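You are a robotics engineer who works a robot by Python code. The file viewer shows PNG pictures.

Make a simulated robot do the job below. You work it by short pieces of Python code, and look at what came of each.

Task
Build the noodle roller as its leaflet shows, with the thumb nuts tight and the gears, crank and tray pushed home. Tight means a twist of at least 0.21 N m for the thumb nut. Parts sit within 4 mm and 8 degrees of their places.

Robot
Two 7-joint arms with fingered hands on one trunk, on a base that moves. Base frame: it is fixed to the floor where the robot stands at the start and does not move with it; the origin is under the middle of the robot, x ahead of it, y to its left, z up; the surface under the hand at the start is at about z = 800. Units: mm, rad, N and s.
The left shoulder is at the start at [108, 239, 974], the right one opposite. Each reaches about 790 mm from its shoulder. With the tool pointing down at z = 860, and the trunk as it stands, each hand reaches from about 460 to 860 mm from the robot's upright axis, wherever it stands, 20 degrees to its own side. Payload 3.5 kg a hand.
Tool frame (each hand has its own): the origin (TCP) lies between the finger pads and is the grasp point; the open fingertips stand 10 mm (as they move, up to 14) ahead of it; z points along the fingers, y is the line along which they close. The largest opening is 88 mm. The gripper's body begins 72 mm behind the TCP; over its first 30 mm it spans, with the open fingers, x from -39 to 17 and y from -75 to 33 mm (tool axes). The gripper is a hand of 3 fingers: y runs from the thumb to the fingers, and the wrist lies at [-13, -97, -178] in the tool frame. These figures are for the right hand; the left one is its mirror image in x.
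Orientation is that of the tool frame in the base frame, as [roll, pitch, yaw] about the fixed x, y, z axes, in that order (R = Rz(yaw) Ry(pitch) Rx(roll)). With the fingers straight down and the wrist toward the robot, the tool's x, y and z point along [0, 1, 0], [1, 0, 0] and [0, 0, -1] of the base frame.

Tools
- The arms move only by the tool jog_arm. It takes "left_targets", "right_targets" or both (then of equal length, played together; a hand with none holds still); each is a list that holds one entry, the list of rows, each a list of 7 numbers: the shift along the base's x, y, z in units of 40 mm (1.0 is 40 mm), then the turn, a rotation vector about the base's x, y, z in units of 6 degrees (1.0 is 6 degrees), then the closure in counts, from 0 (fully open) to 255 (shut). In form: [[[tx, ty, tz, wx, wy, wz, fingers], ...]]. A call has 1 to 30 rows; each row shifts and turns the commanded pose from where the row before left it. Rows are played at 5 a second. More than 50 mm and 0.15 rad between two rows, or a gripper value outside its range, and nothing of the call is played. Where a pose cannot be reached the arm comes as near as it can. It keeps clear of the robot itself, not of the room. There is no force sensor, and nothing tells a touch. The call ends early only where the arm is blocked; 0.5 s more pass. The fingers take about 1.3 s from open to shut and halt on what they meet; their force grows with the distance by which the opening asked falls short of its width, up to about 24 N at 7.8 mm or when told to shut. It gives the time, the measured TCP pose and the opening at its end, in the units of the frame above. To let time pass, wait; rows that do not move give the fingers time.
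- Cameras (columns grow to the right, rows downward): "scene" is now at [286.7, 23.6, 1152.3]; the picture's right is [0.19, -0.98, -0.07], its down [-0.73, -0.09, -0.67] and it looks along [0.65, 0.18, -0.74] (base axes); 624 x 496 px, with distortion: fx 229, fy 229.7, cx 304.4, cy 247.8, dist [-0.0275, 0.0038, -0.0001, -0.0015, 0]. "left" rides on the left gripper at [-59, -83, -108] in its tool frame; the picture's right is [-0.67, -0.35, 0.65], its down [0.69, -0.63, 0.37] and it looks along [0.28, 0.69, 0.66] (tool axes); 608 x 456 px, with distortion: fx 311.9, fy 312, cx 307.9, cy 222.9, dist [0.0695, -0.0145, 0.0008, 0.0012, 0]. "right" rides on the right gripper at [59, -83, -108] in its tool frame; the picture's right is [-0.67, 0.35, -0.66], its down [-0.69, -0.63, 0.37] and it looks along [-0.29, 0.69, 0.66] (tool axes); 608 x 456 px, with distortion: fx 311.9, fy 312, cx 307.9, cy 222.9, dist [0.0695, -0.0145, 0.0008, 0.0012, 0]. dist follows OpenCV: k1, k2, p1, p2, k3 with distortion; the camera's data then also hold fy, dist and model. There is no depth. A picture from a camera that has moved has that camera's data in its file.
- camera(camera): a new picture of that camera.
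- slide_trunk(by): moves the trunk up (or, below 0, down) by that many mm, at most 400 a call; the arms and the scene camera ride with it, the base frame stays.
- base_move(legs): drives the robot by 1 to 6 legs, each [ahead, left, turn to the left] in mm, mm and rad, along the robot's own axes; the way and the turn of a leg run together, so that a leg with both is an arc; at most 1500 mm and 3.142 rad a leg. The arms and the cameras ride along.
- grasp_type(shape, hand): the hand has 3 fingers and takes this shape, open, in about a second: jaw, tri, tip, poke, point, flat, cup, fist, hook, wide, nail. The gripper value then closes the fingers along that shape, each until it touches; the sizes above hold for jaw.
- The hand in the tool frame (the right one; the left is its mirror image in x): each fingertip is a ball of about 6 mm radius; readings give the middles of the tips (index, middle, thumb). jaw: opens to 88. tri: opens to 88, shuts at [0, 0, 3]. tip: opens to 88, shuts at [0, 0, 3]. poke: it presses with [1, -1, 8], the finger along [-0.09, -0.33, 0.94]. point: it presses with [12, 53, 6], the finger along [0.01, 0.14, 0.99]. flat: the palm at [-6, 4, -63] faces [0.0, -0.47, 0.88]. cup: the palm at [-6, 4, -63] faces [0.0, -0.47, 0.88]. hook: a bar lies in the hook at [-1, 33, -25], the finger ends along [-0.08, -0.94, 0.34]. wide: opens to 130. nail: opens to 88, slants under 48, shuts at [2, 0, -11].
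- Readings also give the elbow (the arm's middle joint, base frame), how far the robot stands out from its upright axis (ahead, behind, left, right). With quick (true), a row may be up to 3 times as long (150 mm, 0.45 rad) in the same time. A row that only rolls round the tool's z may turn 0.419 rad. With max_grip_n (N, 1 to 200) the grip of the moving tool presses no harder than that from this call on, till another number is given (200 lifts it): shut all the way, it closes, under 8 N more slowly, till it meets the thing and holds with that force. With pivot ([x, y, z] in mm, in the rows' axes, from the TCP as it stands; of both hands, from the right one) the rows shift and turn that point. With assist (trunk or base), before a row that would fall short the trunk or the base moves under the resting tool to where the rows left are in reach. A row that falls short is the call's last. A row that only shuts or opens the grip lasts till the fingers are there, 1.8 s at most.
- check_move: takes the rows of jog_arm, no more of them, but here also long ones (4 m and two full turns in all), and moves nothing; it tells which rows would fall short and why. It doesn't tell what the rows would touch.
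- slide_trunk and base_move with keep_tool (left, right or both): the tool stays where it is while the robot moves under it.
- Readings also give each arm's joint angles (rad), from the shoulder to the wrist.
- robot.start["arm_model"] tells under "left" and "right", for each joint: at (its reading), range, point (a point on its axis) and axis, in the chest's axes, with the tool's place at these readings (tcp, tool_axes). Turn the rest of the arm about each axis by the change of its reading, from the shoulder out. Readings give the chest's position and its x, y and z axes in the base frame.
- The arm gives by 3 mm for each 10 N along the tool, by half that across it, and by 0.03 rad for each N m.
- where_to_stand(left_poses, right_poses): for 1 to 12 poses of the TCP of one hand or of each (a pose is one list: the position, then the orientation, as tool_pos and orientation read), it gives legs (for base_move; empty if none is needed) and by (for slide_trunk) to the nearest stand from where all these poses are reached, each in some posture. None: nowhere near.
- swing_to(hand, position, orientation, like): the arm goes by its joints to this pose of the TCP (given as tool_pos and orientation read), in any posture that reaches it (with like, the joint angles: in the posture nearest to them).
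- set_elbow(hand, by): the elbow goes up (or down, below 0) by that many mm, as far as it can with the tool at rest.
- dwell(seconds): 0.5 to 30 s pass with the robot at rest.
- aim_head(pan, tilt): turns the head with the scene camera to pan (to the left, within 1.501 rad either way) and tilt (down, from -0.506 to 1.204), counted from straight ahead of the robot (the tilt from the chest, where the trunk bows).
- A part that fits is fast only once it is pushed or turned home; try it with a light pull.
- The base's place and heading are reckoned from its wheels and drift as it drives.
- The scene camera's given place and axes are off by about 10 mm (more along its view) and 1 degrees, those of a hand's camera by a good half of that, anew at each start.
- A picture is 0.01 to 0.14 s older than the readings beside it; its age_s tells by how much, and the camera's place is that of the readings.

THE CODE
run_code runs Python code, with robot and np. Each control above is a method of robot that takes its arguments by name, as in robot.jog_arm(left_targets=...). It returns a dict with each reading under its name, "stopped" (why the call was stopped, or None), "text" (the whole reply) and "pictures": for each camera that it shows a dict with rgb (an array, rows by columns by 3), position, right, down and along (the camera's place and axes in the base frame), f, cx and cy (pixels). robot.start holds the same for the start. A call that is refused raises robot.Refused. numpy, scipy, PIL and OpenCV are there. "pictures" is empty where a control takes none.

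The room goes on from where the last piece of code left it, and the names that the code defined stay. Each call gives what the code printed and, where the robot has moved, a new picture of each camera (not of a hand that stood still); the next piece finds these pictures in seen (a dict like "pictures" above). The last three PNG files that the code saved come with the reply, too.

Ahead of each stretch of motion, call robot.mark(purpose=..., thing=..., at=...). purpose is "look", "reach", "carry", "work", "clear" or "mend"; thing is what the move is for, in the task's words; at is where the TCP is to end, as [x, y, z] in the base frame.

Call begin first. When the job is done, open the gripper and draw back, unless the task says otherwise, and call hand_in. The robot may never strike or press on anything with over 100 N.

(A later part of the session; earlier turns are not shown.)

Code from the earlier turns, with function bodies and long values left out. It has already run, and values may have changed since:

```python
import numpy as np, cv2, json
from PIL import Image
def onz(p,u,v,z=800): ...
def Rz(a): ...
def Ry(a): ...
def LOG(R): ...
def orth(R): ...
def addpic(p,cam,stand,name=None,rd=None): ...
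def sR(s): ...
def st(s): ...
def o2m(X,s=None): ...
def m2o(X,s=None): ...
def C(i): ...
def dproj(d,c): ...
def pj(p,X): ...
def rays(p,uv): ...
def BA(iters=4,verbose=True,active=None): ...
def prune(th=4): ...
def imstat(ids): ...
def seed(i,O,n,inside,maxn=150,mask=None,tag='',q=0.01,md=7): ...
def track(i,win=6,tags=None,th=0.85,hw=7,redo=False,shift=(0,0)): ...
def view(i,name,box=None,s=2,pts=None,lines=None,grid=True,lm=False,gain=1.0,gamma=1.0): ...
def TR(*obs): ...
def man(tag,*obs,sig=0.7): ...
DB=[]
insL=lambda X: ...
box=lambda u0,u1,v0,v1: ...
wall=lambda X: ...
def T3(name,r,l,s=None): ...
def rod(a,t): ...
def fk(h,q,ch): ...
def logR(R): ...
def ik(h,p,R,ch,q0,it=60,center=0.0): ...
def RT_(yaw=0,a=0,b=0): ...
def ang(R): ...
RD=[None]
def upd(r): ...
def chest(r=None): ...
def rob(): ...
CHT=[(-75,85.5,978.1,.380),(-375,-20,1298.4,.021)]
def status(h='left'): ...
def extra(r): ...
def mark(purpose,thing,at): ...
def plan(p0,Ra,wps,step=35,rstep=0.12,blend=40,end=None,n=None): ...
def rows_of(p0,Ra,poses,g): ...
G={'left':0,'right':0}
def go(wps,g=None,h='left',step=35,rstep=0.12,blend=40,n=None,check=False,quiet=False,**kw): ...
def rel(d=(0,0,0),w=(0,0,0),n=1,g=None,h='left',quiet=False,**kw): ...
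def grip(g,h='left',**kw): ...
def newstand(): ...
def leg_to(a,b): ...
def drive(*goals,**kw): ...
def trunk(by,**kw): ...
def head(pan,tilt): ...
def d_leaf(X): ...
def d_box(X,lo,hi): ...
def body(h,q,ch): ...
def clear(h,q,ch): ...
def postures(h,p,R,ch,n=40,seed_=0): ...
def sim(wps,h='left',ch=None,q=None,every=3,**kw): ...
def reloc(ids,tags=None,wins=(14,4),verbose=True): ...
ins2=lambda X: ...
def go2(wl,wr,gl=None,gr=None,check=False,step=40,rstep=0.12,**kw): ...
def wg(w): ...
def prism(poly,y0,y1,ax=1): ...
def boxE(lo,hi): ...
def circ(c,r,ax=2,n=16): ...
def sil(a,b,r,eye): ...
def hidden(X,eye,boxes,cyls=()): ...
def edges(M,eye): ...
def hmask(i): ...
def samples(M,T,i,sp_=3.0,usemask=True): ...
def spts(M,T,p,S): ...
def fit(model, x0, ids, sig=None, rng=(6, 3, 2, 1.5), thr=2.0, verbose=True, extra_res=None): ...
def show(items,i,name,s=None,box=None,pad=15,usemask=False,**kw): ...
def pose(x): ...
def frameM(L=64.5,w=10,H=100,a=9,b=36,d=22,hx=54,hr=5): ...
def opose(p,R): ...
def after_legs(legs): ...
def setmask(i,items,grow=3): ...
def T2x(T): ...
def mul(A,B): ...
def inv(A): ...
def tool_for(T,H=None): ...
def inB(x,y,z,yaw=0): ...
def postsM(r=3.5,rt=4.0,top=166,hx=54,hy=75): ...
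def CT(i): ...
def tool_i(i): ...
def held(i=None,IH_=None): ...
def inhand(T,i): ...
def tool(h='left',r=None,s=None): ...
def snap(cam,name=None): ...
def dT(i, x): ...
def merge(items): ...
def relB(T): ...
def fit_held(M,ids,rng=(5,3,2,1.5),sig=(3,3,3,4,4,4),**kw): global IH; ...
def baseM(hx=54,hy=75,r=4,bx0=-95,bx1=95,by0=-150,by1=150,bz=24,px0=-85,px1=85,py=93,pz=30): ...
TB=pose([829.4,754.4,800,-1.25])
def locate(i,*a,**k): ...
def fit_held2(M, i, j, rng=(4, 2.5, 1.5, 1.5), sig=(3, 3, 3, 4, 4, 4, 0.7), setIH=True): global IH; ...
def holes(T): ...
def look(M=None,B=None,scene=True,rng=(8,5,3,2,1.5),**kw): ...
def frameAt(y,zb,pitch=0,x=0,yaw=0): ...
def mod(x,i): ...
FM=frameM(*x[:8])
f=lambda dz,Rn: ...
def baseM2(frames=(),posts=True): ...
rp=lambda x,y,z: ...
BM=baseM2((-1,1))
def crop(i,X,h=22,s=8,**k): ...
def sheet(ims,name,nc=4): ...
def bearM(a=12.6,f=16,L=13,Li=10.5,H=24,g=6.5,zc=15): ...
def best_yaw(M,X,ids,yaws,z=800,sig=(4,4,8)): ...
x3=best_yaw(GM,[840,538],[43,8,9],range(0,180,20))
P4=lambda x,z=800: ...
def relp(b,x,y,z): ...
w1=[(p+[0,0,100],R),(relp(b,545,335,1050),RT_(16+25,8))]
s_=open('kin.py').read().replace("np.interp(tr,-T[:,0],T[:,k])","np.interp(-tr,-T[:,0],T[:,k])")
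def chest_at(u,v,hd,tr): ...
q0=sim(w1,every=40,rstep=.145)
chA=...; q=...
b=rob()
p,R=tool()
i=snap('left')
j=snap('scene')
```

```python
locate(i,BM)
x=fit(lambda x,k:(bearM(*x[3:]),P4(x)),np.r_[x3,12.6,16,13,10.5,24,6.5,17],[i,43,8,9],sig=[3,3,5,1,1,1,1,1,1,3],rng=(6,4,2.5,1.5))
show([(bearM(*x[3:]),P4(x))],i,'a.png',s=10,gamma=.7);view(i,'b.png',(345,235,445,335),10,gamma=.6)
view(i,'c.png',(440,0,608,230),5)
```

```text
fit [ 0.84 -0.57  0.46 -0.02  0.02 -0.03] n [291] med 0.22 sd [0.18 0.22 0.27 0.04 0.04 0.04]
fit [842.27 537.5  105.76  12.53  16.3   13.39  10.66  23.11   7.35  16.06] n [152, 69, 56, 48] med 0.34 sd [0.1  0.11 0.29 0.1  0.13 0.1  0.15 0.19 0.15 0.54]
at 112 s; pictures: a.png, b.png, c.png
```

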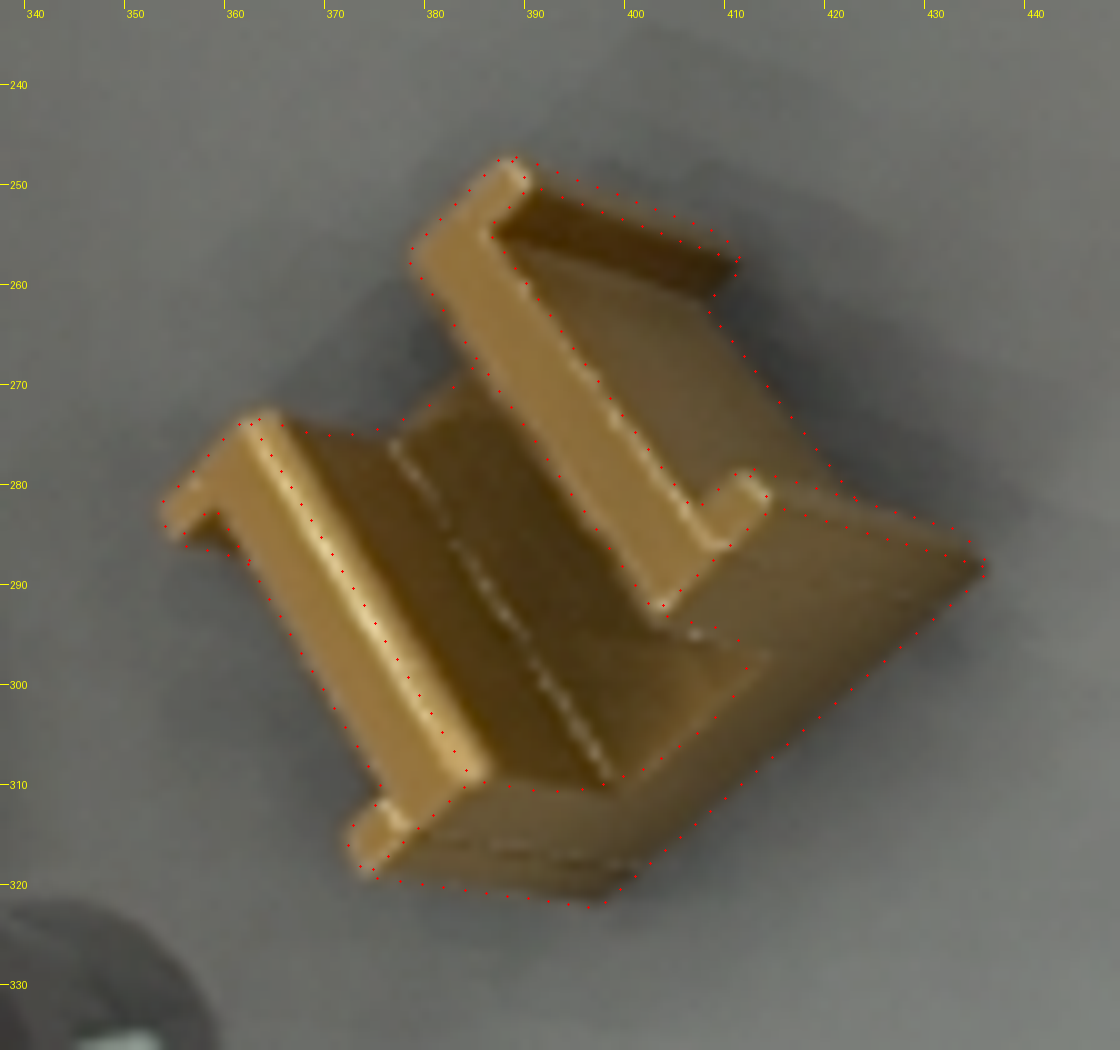

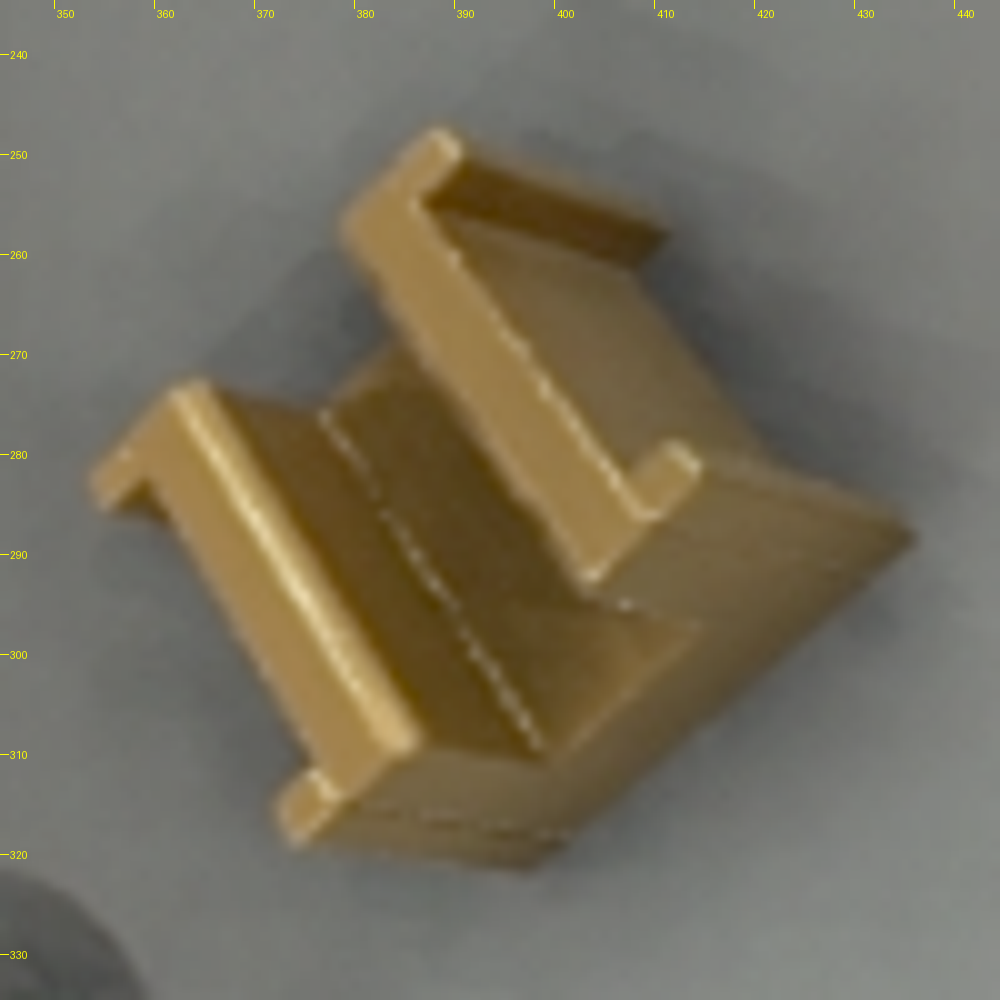

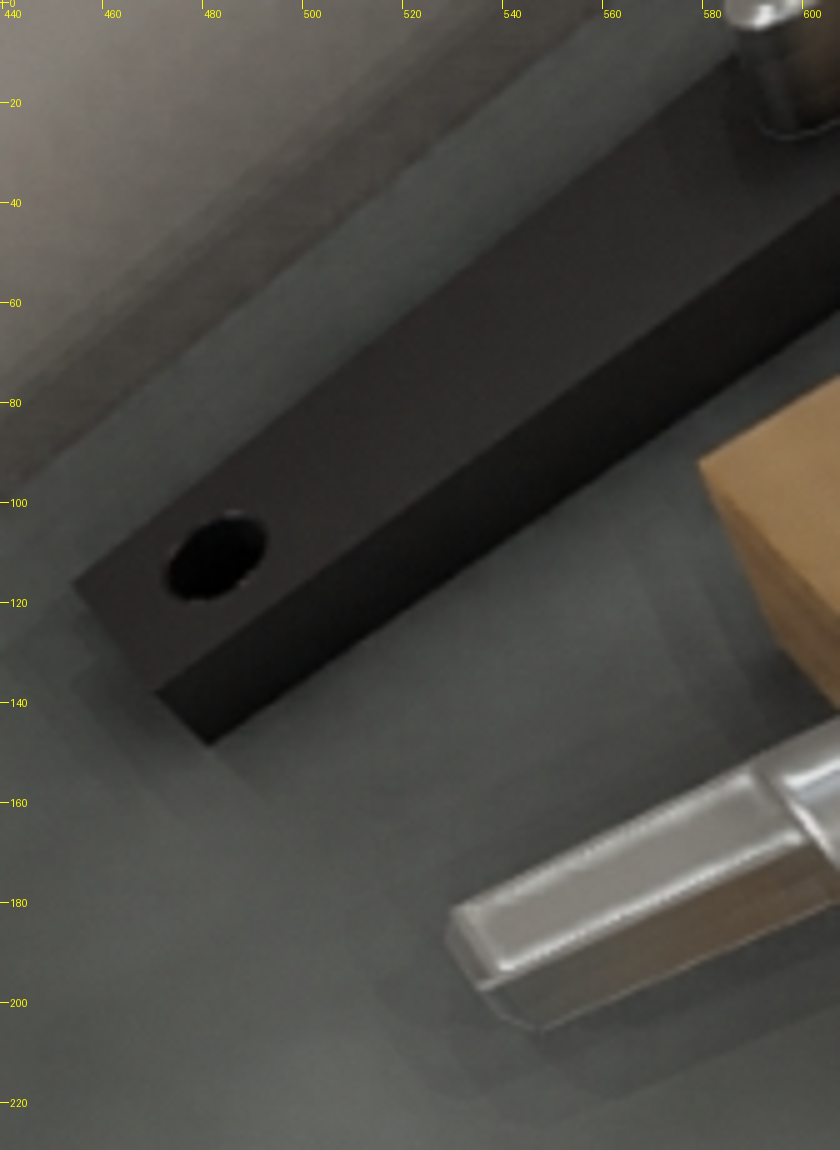

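```python
def bearM(a=12.6,f=16,L=13,Li=10.5,H=24,g=6.5,zb=10,c=1.0):
    prof=[(-f,0),(-f,H),(-g-c,H),(-g,H-c),(-g,zb),(g,zb),(g,H-c),(g+c,H),(f,H),(f,0)];E=[]
    for s in(-1,1):
        for k in range(len(prof)): p,q=prof[k],prof[(k+1)%len(prof)];E.append(np.array([[p[0],s*L,p[1]],[q[0],s*L,q[1]]]))
        E.append(np.array([[s*(g+c),-L,H],[s*(g+c),L,H]]));E.append(np.array([[s*g,-L,zb],[s*g,L,zb]]))
        side=[(s*f,-L),(s*f,-Li),(s*a,-Li),(s*a,Li),(s*f,Li),(s*f,L)]
        for k in range(5):
            for z in(0,H): E.append(np.array([[*side[k],z],[*side[k+1],z]]))
        for k in(1,4): E.append(np.array([[*side[k],0],[*side[k],H]]))
    B=[([-a,-L,0],[a,L,zb]),([-a,-L,0],[-g,L,H-c]),([g,-L,0],[a,L,H-c])]+[([min(s*(g+c),s*a),-L,0],[max(s*(g+c),s*a),L,H]) for s in(-1,1)]+[([min(s*(g+c),s*f),min(u*Li,u*L),0],[max(s*(g+c),s*f),max(u*Li,u*L),H]) for s in(-1,1) for u in(-1,1)]
    return dict(E=E,box=B)
x=fit(lambda x,k:(bearM(*x[3:]),P4(x)),np.r_[x[:3],12.5,16.3,13.3,10.6,23.2,6.5,10],[i,43,8,9],sig=[3,3,5,1,1,1,1,1,1,3],rng=(4,2.5,1.5,1.5))
GM=bearM(*x[3:]);TG=P4(x)
def bear_grasp(TG,yaw,a,z=10.6,dx=-2):
    y0=T2x(TG)[3]+90;y=y0+180*np.round((yaw-y0)/180);R=RT_(y,a);return TG[0]+[0,0,z]+RT_(y)[:,0]*dx,R
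w=bear_grasp(TG,16,8);print(w[0],ang(w[1]))
go([(w[0]+[0,0,25],w[1]),w],step=14,blend=8,g=wg(46))
i=snap('left');locate(i,BM);IH=inhand(TG,i);fit_held(GM,[i],sig=(2,2,.5,3,.3,.3));print(IH[0],tool()[0])
```

```text
fit [842.3  537.63 105.68  12.55  16.39  13.46  10.68  22.96   6.63   9.69] n [178, 70, 57, 47] med 0.28 sd [0.09 0.1  0.26 0.1  0.13 0.09 0.14 0.17 0.12 0.36]
[842.84 535.7  810.6 ] [15.68  8.   -0.  ]
left tcp [842.56 535.26 810.7 ] ang [15.73  8.02  0.03] w 45.8 q [1.344, 0.953, -1.244, 1.564, 1.433, -1.962, 2.332] elb [ 679.  774. 1045.] rob [183.93 591.73 -29.6 ] tr [-173.0, 281.0] t 113.5  
fit [ 0.13 -0.03 -0.01  0.   -0.    0.  ] n [80] med 0.26 sd [0.31 0.56 0.52 0.06 0.05 0.05]
fit [-0.33  1.63 -0.27  0.56 -0.1  -0.03] n [71] med 0.17 sd [0.21 0.3  0.31 0.45 0.2  0.19]
held at [840.82 536.87 799.73 106.25  -0.1   -0.03] in base [  16.16 -217.23  799.73  107.5    -0.1    -0.03]
[ 0.25 -0.33  9.46] [841.54 535.46 809.06]
at 113 s; pictures: scene, left
```

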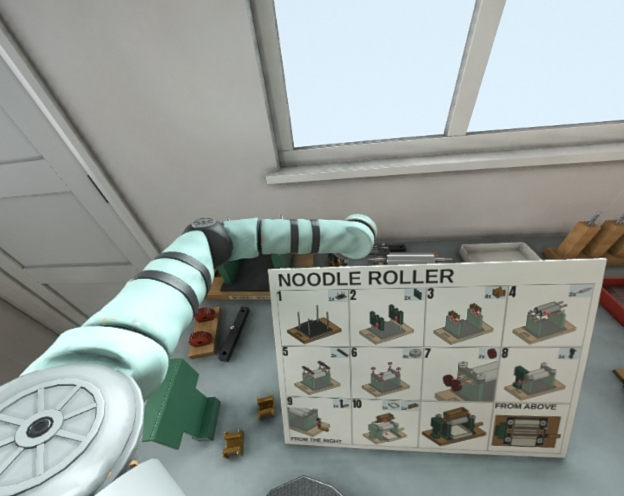

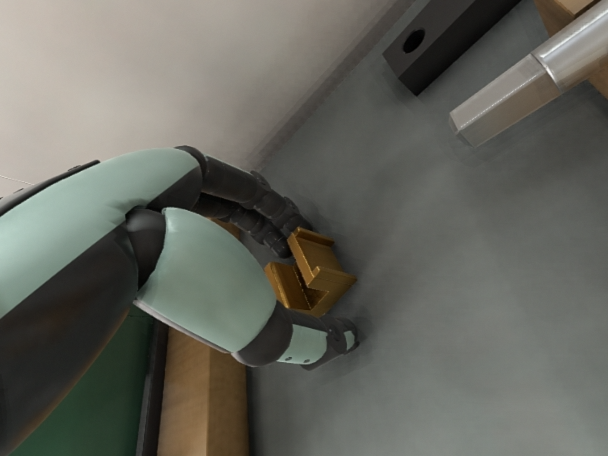

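```python
grip(255,max_grip_n=8);print(RD[0]['left_fingertips'])
mark("carry","bearing",[850,679,919])
p,R=tool();go((p+[0,0,40],R),n=3)
i=snap('left');print(RD[0]['left_fingertips']);fit_held(GM,[i],rng=(8,5,3,2,1.5));print(IH[0])
show([(GM,held(i))],i,'a.png',s=6,pad=35,gamma=.7)
```

```text
left tcp [841.88 535.91 810.7 ] ang [15.84  7.91 -0.21] w 22.1 q [1.346, 0.955, -1.244, 1.564, 1.433, -1.962, 2.332] elb [ 679.  774. 1045.] rob [183.93 591.73 -29.6 ] tr [-173.0, 281.0] t 115.0  
[[-5.5, 15.8, 3.2], [9.6, 17.1, 3.1], [0.3, -20.3, 3.2]]
left tcp [842.86 535.71 850.9 ] ang [15.67  8.08 -0.09] w 20.8 q [1.405, 0.995, -1.222, 1.604, 1.536, -2.044, 2.347] elb [ 678.  773. 1066.] rob [183.93 591.73 -29.6 ] tr [-173.0, 281.0] t 116.1  
[[-5.5, 15.8, 3.2], [9.8, 15.9, 3.5], [-0.3, -19.1, 3.3]]
fit [ 0.13  2.03 -1.06  0.76  0.22  0.11] n [48] med 0.15 sd [0.48 0.68 0.93 0.6  0.76 0.57]
held at [840.66 536.99 839.39 107.01   0.07   0.16] in base [  16.   -217.11  839.39  108.26    0.07    0.16]
[ 0.22 -2.36 10.53]
at 116 s; pictures: scene, left, a.png
```

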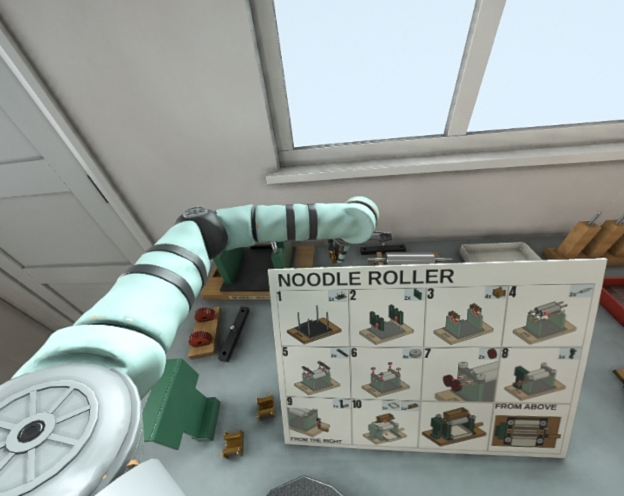

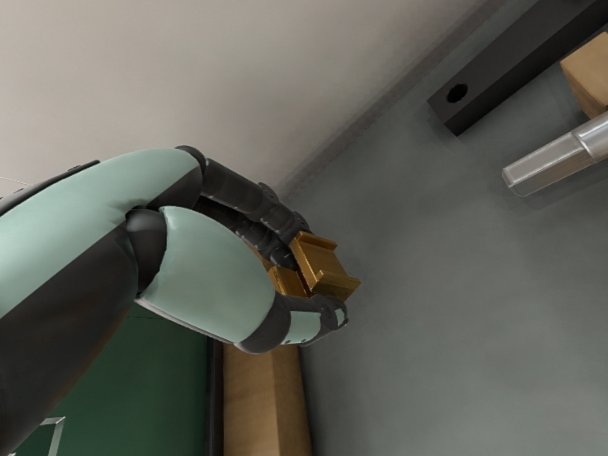

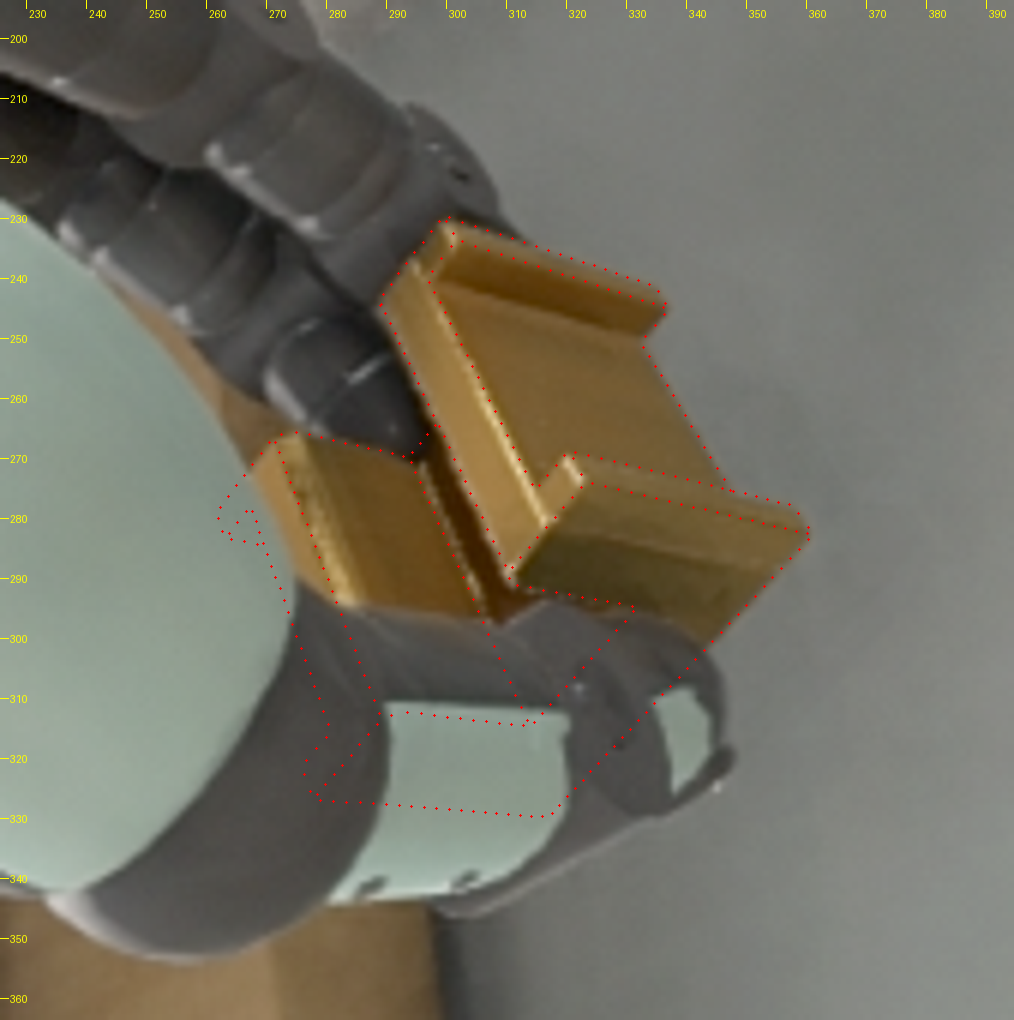

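```python
src=r'''
def tmask(i):
    d=DB[i];m=np.zeros(d['g'].shape,np.uint8);t,R=tool_i(i);tp=t+R@np.array(d['rd']['left_fingertips'][2]);p=C(i);u=pj(p,tp[None])[0];r_=p['f']*7.2/np.linalg.norm(tp-p['position'])
    f=np.clip((d['rd']['left_width']-20)/68,0,1);o=np.array([266,318.])+f*np.array([-2,16])
    cv2.fillPoly(m,[np.array([(0,185),(60,160),(190,142),(205,165),(200,205),(235,226),(262,256),(278,287),(280,320),(250,360),(140,305),(0,456)])],255)
    for s in np.linspace(0,1,20): c=o*(1-s)+u*s;cv2.circle(m,(int(round(c[0])),int(round(c[1]))),int(round(29*(1-s)+r_*s+2)),255,-1)
    return m
def fit_small(M,i,j=None,rng=(4,2.5,1.5,1.5),sig=(2,2,2,3,3,3),yc=0.,ysig=.4,verbose=True):
    global IH
    ms=DB[i].get('mask');DB[i]['mask']=tmask(i);T0=held(i);Tt=tool_i(i);tp=np.array(DB[i]['rd']['left_fingertips']);ym=((tp[0,1]+tp[1,1])/2+tp[2,1])/2+yc
    H0=IH
    x=fit(lambda x,k:(M,mul(T0,pose(x))),np.zeros(6),[i]+([j] if j is not None else []),sig=sig,rng=rng,verbose=verbose,extra_res=lambda x:[(mul(H0,pose(x))[0][1]-ym)/ysig*.7])
    IH=mul(IH,pose(x));print('IH',IH[0],'ymid %.2f'%ym,'in base',relB(held(i)))
    if ms is None: DB[i].pop('mask')
    else: DB[i]['mask']=ms
'''
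exec(src);open('mod.py','a').write(src)
fit_small(GM,i)
Image.fromarray(np.where(tmask(i)[...,None]>0,DB[i]['rgb']//2+100,DB[i]['rgb']).astype(np.uint8)[150:400,150:400]).resize((750,750)).save('c.png')
def bearAt(sx,sy,zb,TF=None):
    T=mul(TF or mul(TB,pose([0,75*sy,131.8,0])),pose([22.3*sx,0,zb-931.8,0]));A=tool_for(T)
    if (A[1][:,1]@[0,1,0])>0: T=mul(T,pose([0,0,0,180]))
    return T
w=tool_for(bearAt(1,-1,942));print(w[0],ang(w[1]));p,R=tool()
go([([840,545,975],RT_(0,8)),([845,640,1005],RT_(-75,8)),(w[0]+[0,0,40],w[1]),w],step=28,rstep=.14,blend=30)
i=snap('left');j=snap('scene')
```

```text
fit [ 0.18 -0.28 -0.35  0.04  0.27 -0.26] n [142] med 0.22 sd [0.18 0.26 0.27 0.29 0.29 0.32]
IH [ 0.36 -2.08 10.9 ] ymid -1.62 in base [  16.21 -216.85  839.05  108.3     0.33   -0.09]
[848.04 676.92 952.73] [-92.64   8.29   0.14]
left tcp [847.22 675.88 955.  ] ang [-92.39   8.02   0.38] w 20.8 q [0.874, 1.539, -0.506, 1.539, 2.412, -1.4, -0.564] elb [ 611.  944. 1101.] rob [183.93 591.73 -29.6 ] tr [-173.0, 281.0] t 120.8
at 121 s; pictures: scene, left, c.png
```

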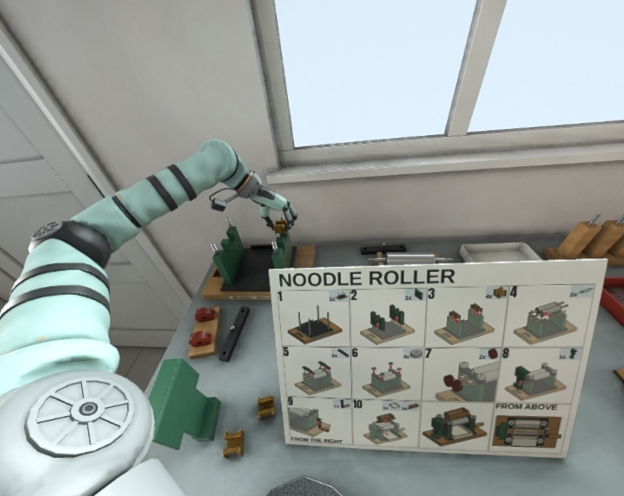

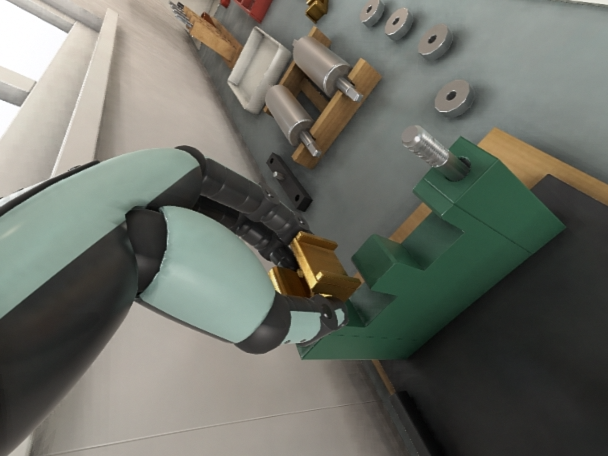

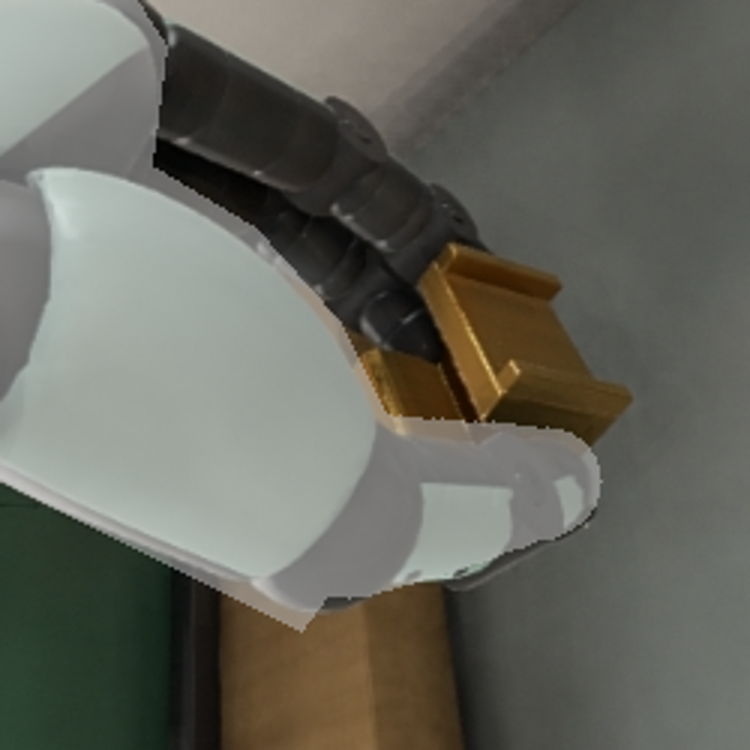

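```python
def look_bear(sy,showit=True):
    i=snap('left');setmask(i,[(GM,held(i))],4);locate(i,BM,verbose=False)
    x=fit(lambda x,k:(FM,mul(TB,pose(x))),[0,75*sy,131.8,0,0,0],[i],sig=[1,1,.5,1,.3,.3],rng=(3,2,1.5,1.5));TF=mul(TB,pose(x))
    fit_small(GM,i);print('in frame',T2x(mul(inv(TF),held(i))))
    if showit: show([(GM,held(i)),(FM,TF)],i,'a.png',box=(250,130,520,380),s=5,gamma=.75)
    return i,TF
i,TF=look_bear(-1)
show([(GM,held(i)),(FM,TF)],j,'b.png',box=(255,195,315,275),s=10)
```

```text
fit [  0.01 -74.88 132.04   0.23  -0.    -0.  ] n [388] med 0.15 sd [0.04 0.08 0.13 0.06 0.06 0.05]
fit [-0.01 -0.19 -0.65 -0.61  1.1   0.45] n [138] med 0.25 sd [0.19 0.28 0.3  0.29 0.33 0.34]
IH [ 0.26 -1.88 11.54] ymid -1.62 in base [ 21.68 -76.81 942.46  -0.36   1.37   0.77]
in frame [21.67 -2.01 10.42 -0.59  1.37  0.77]
at 121 s; pictures: a.png, b.png
```

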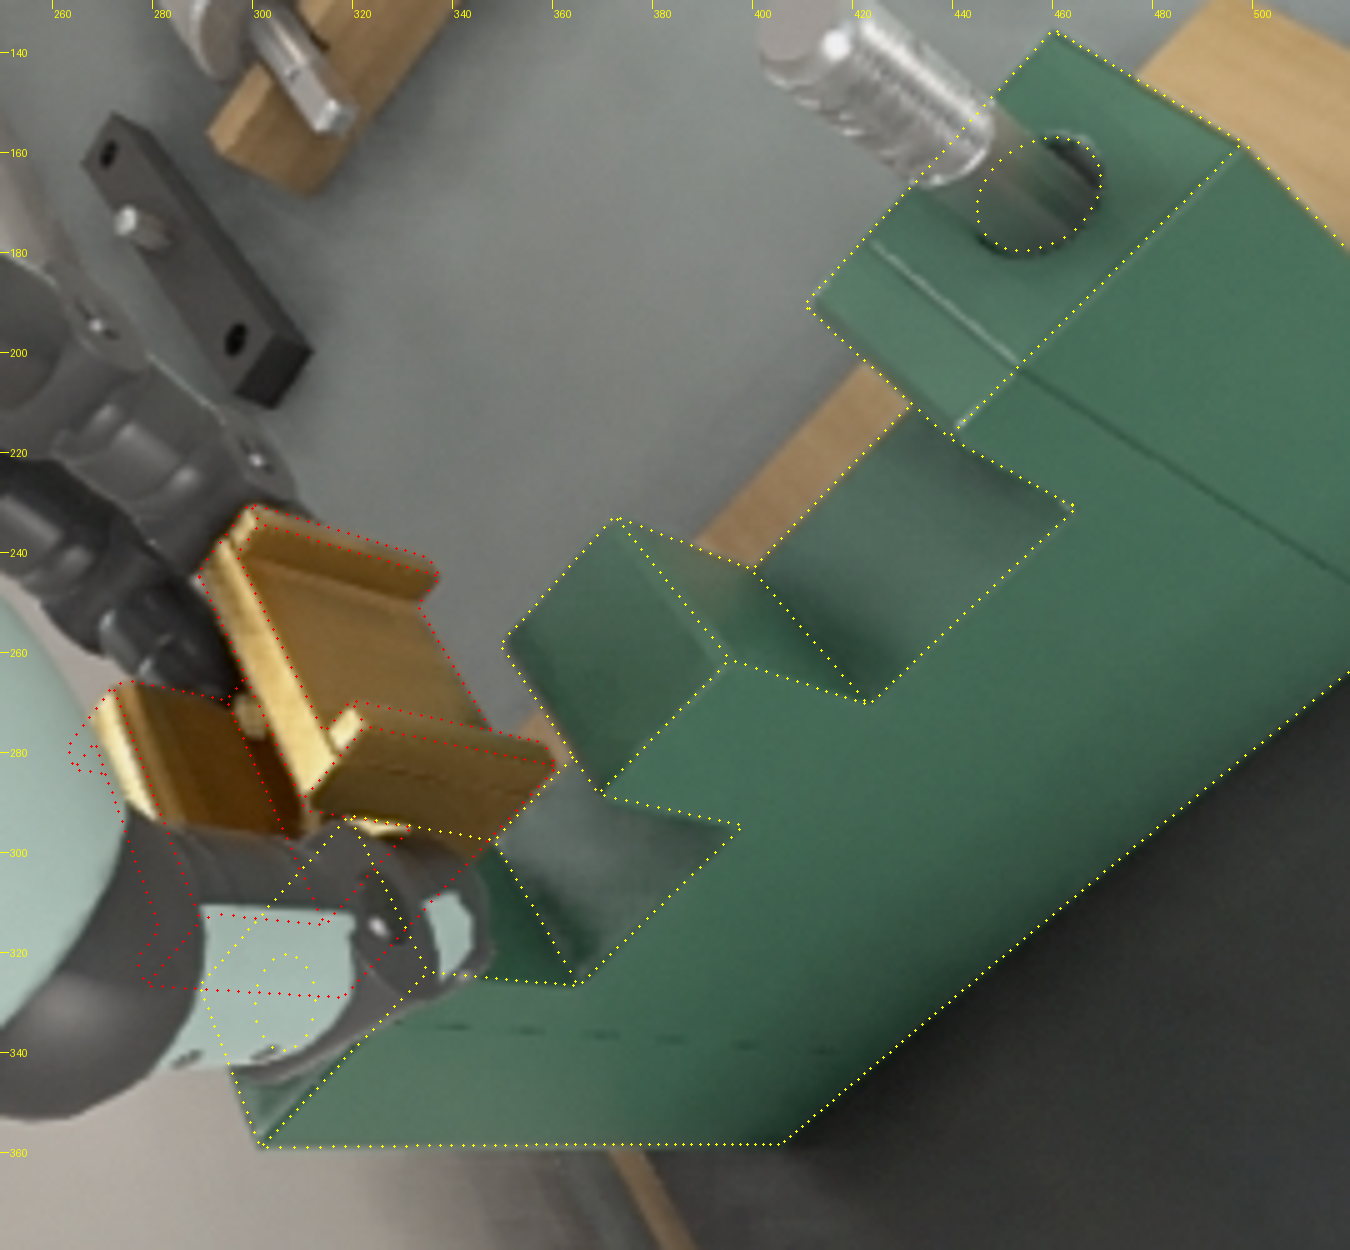

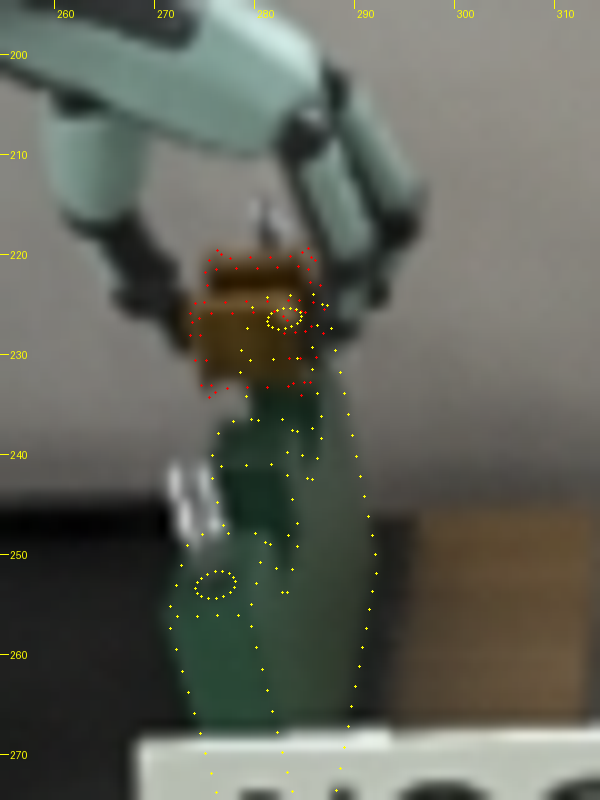

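```python
def moves(ws,g=None,**kw):
    p0,R0_=tool();r=upd(robot.jog_arm(left_targets=[rows_of(p0,R0_,ws,G['left'] if g is None else g)],**kw))
    if g is not None: G['left']=float(np.atleast_1d(g)[-1])
    if r['stopped'] or 'short' in r['text']: print('STOP',r['stopped']);extra(r)
    return r
def lin(w,n,w0=None): return [(a,b) for a,b in plan(*(w0 or tool()),[w],n=n)]
moves(lin(tool_for(bearAt(1,-1,935.5,TF)),3))
i,TF=look_bear(-1,False)
e=T2x(mul(inv(TF),held(i)))
if abs(e[0]-22.3)<1.2 and abs(e[1])<1.2:
    w1=tool_for(bearAt(1,-1,934.3,TF));w2=tool_for(bearAt(1,-1,927.5,TF));moves([w1]+lin(w2,3,w1));print('aim',w2[0]);status()
    i,TF=look_bear(-1)
```

```text
fit [ -0.01 -74.91 131.85   0.17   0.05  -0.05] n [375] med 0.19 sd [0.04 0.09 0.13 0.06 0.06 0.05]
fit [ 0.04 -0.06 -0.14 -0.06  0.11  0.08] n [142] med 0.27 sd [0.2  0.27 0.3  0.28 0.33 0.34]
IH [ 0.27 -1.83 11.68] ymid -1.62 in base [ 21.62 -75.97 935.09   0.06   0.17   0.11]
in frame [21.63 -1.13  3.26 -0.11  0.12  0.15]
aim [847.81 677.41 939.02]
left tcp [847.76 678.52 940.8 ] ang [-91.64   9.63  -0.66] w 20.7 q [0.792, 1.552, -0.475, 1.569, 2.381, -1.304, -0.625] elb [ 603.  955. 1098.] rob [183.93 591.73 -29.6 ] tr [-173.0, 281.0] t 122.9  
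fit [ -0.01 -74.91 131.63   0.32   0.07  -0.16] n [364] med 0.17 sd [0.04 0.09 0.13 0.06 0.06 0.05]
fit [-0.21 -0.    0.4  -0.1   0.11 -0.42] n [130] med 0.29 sd [0.24 0.31 0.31 0.27 0.4  0.39]
IH [ 0.13 -1.82 11.25] ymid -1.62 in base [ 22.24 -74.58 927.26   0.03   0.07  -0.69]
in frame [22.26  0.22 -4.34 -0.29 -0.01 -0.53]
at 123 s; pictures: scene, left, a.png
```

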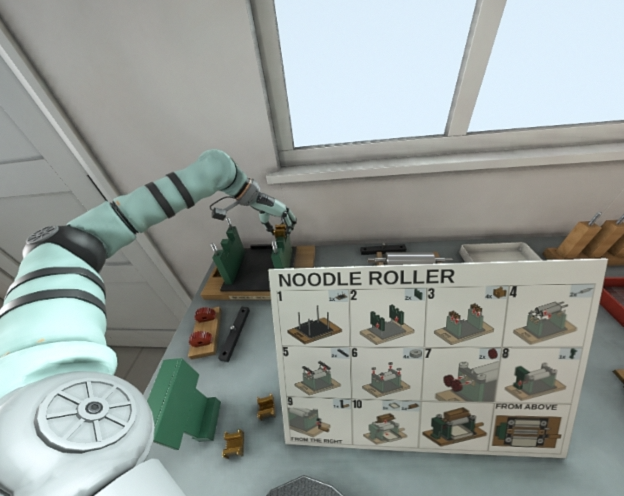

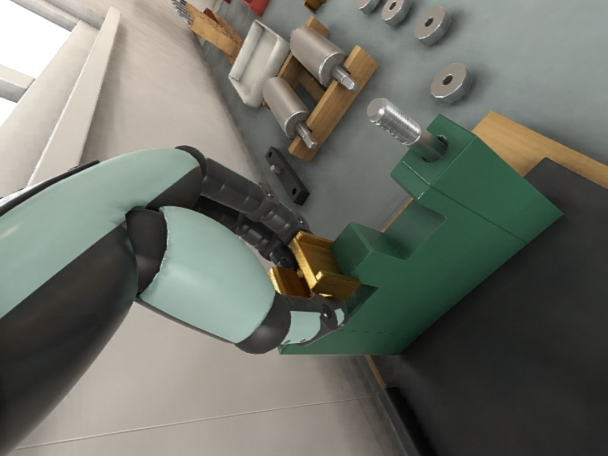

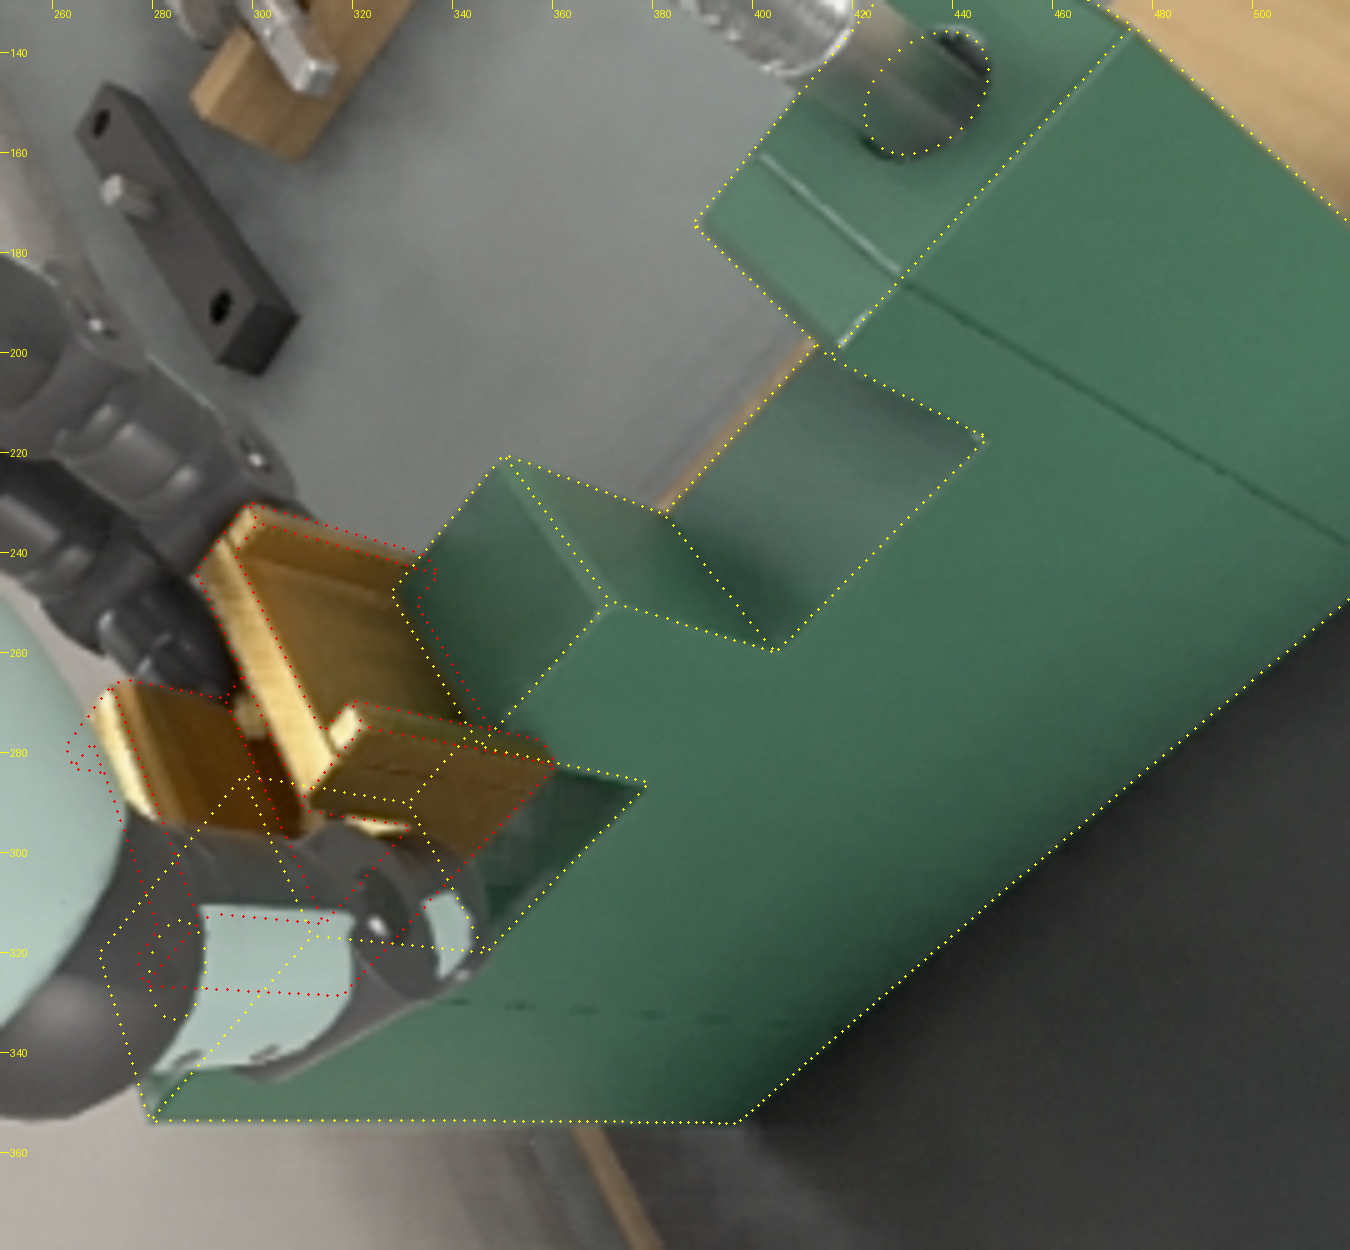

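```python
w=tool_for(bearAt(1,-1,908.3,TF));moves(lin(w,4));print('aim',w[0]);status()
mark("clear","bearing",[840,690,1010])
grip(wg(40),quiet=True)
p,R=tool();go([(p+[0,0,75],R),([800,715,1030],RT_(-88,4))],step=30)
i=snap('left');locate(i,BM)
x=fit(lambda x,k:(GM,mul(TB,pose(x))),[22.3,-75,108,0,0,0],[i],sig=[1,1,3,1,1,1])
show([(GM,mul(TB,pose(x))),(BM,TB)],i,'a.png',box=(330,200,530,400),s=5)
```

```text
aim [847.98 677.34 919.18]
left tcp [848.25 678.42 920.8 ] ang [-91.76   9.57   0.03] w 20.7 q [0.768, 1.527, -0.483, 1.569, 2.346, -1.276, -0.642] elb [ 604.  952. 1088.] rob [183.93 591.73 -29.6 ] tr [-173.0, 281.0] t 124.0  
left tcp [ 800.4   713.93 1030.  ] ang [-87.63   4.41  -0.03] w 37.6 q [0.749, 1.854, -0.405, 1.665, 2.7, -1.393, -0.513] elb [ 562.  978. 1176.] rob [183.93 591.73 -29.6 ] tr [-173.0, 281.0] t 127.5  
fit [ 0.8   0.    0.14  0.03 -0.02  0.03] n [421] med 0.24 sd [0.24 0.21 0.28 0.05 0.04 0.04]
fit [ 22.76 -74.55 108.33   0.16   0.38  -0.07] n [58] med 0.13 sd [0.47 0.41 0.84 0.51 0.6  0.51]
at 128 s; pictures: scene, left, a.png
```

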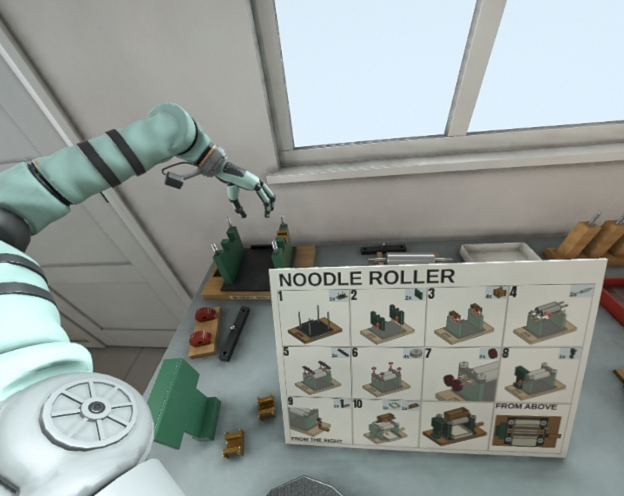

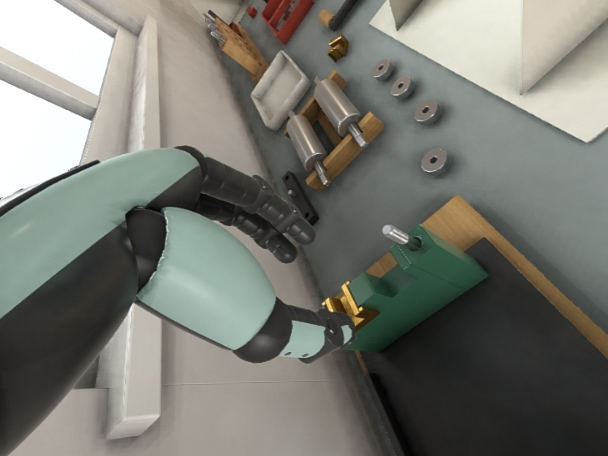

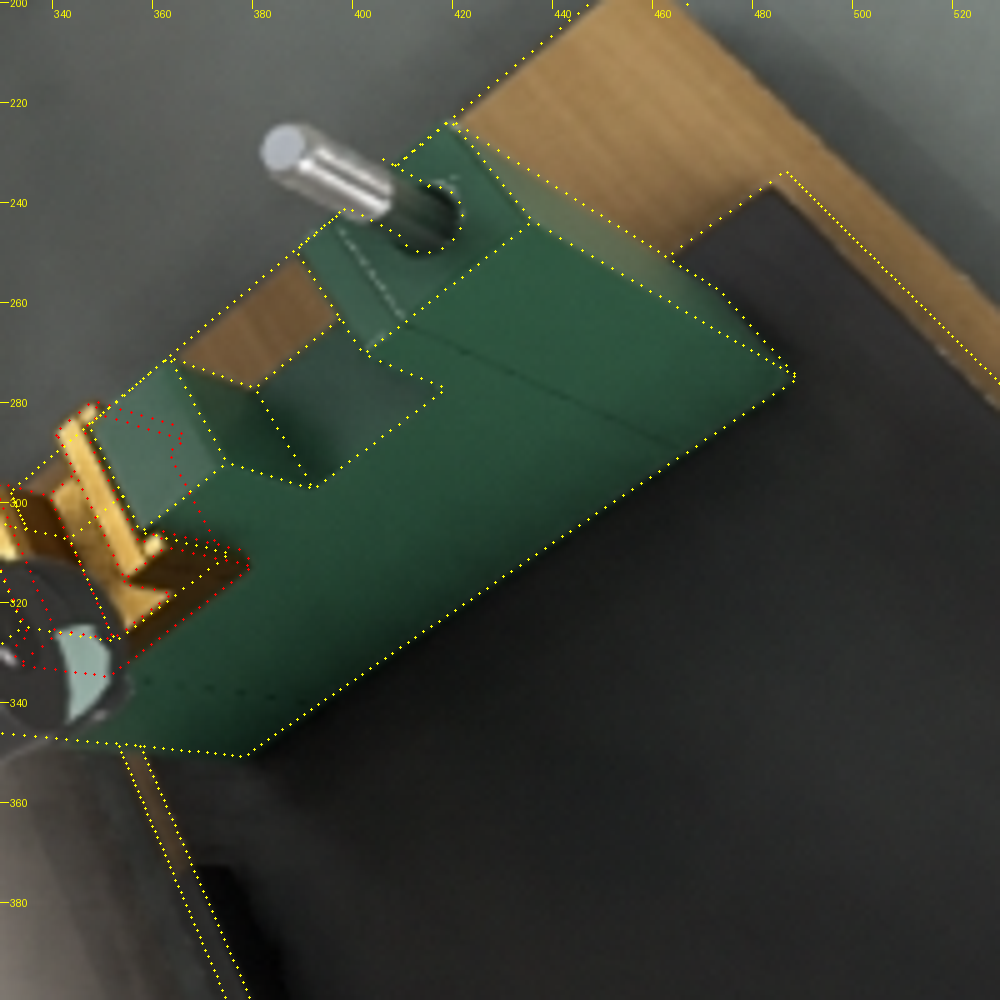

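```python
j=snap('scene');reloc([j],wins=(4,),verbose=False);print(j)
view(63,'a.png',(150,335,260,445),9);view(8,'b.png',(510,160,608,260),9);view(7,'c.png',(195,245,255,320),12)
```

```text
76
at 128 s; pictures: a.png, b.png, c.png
```

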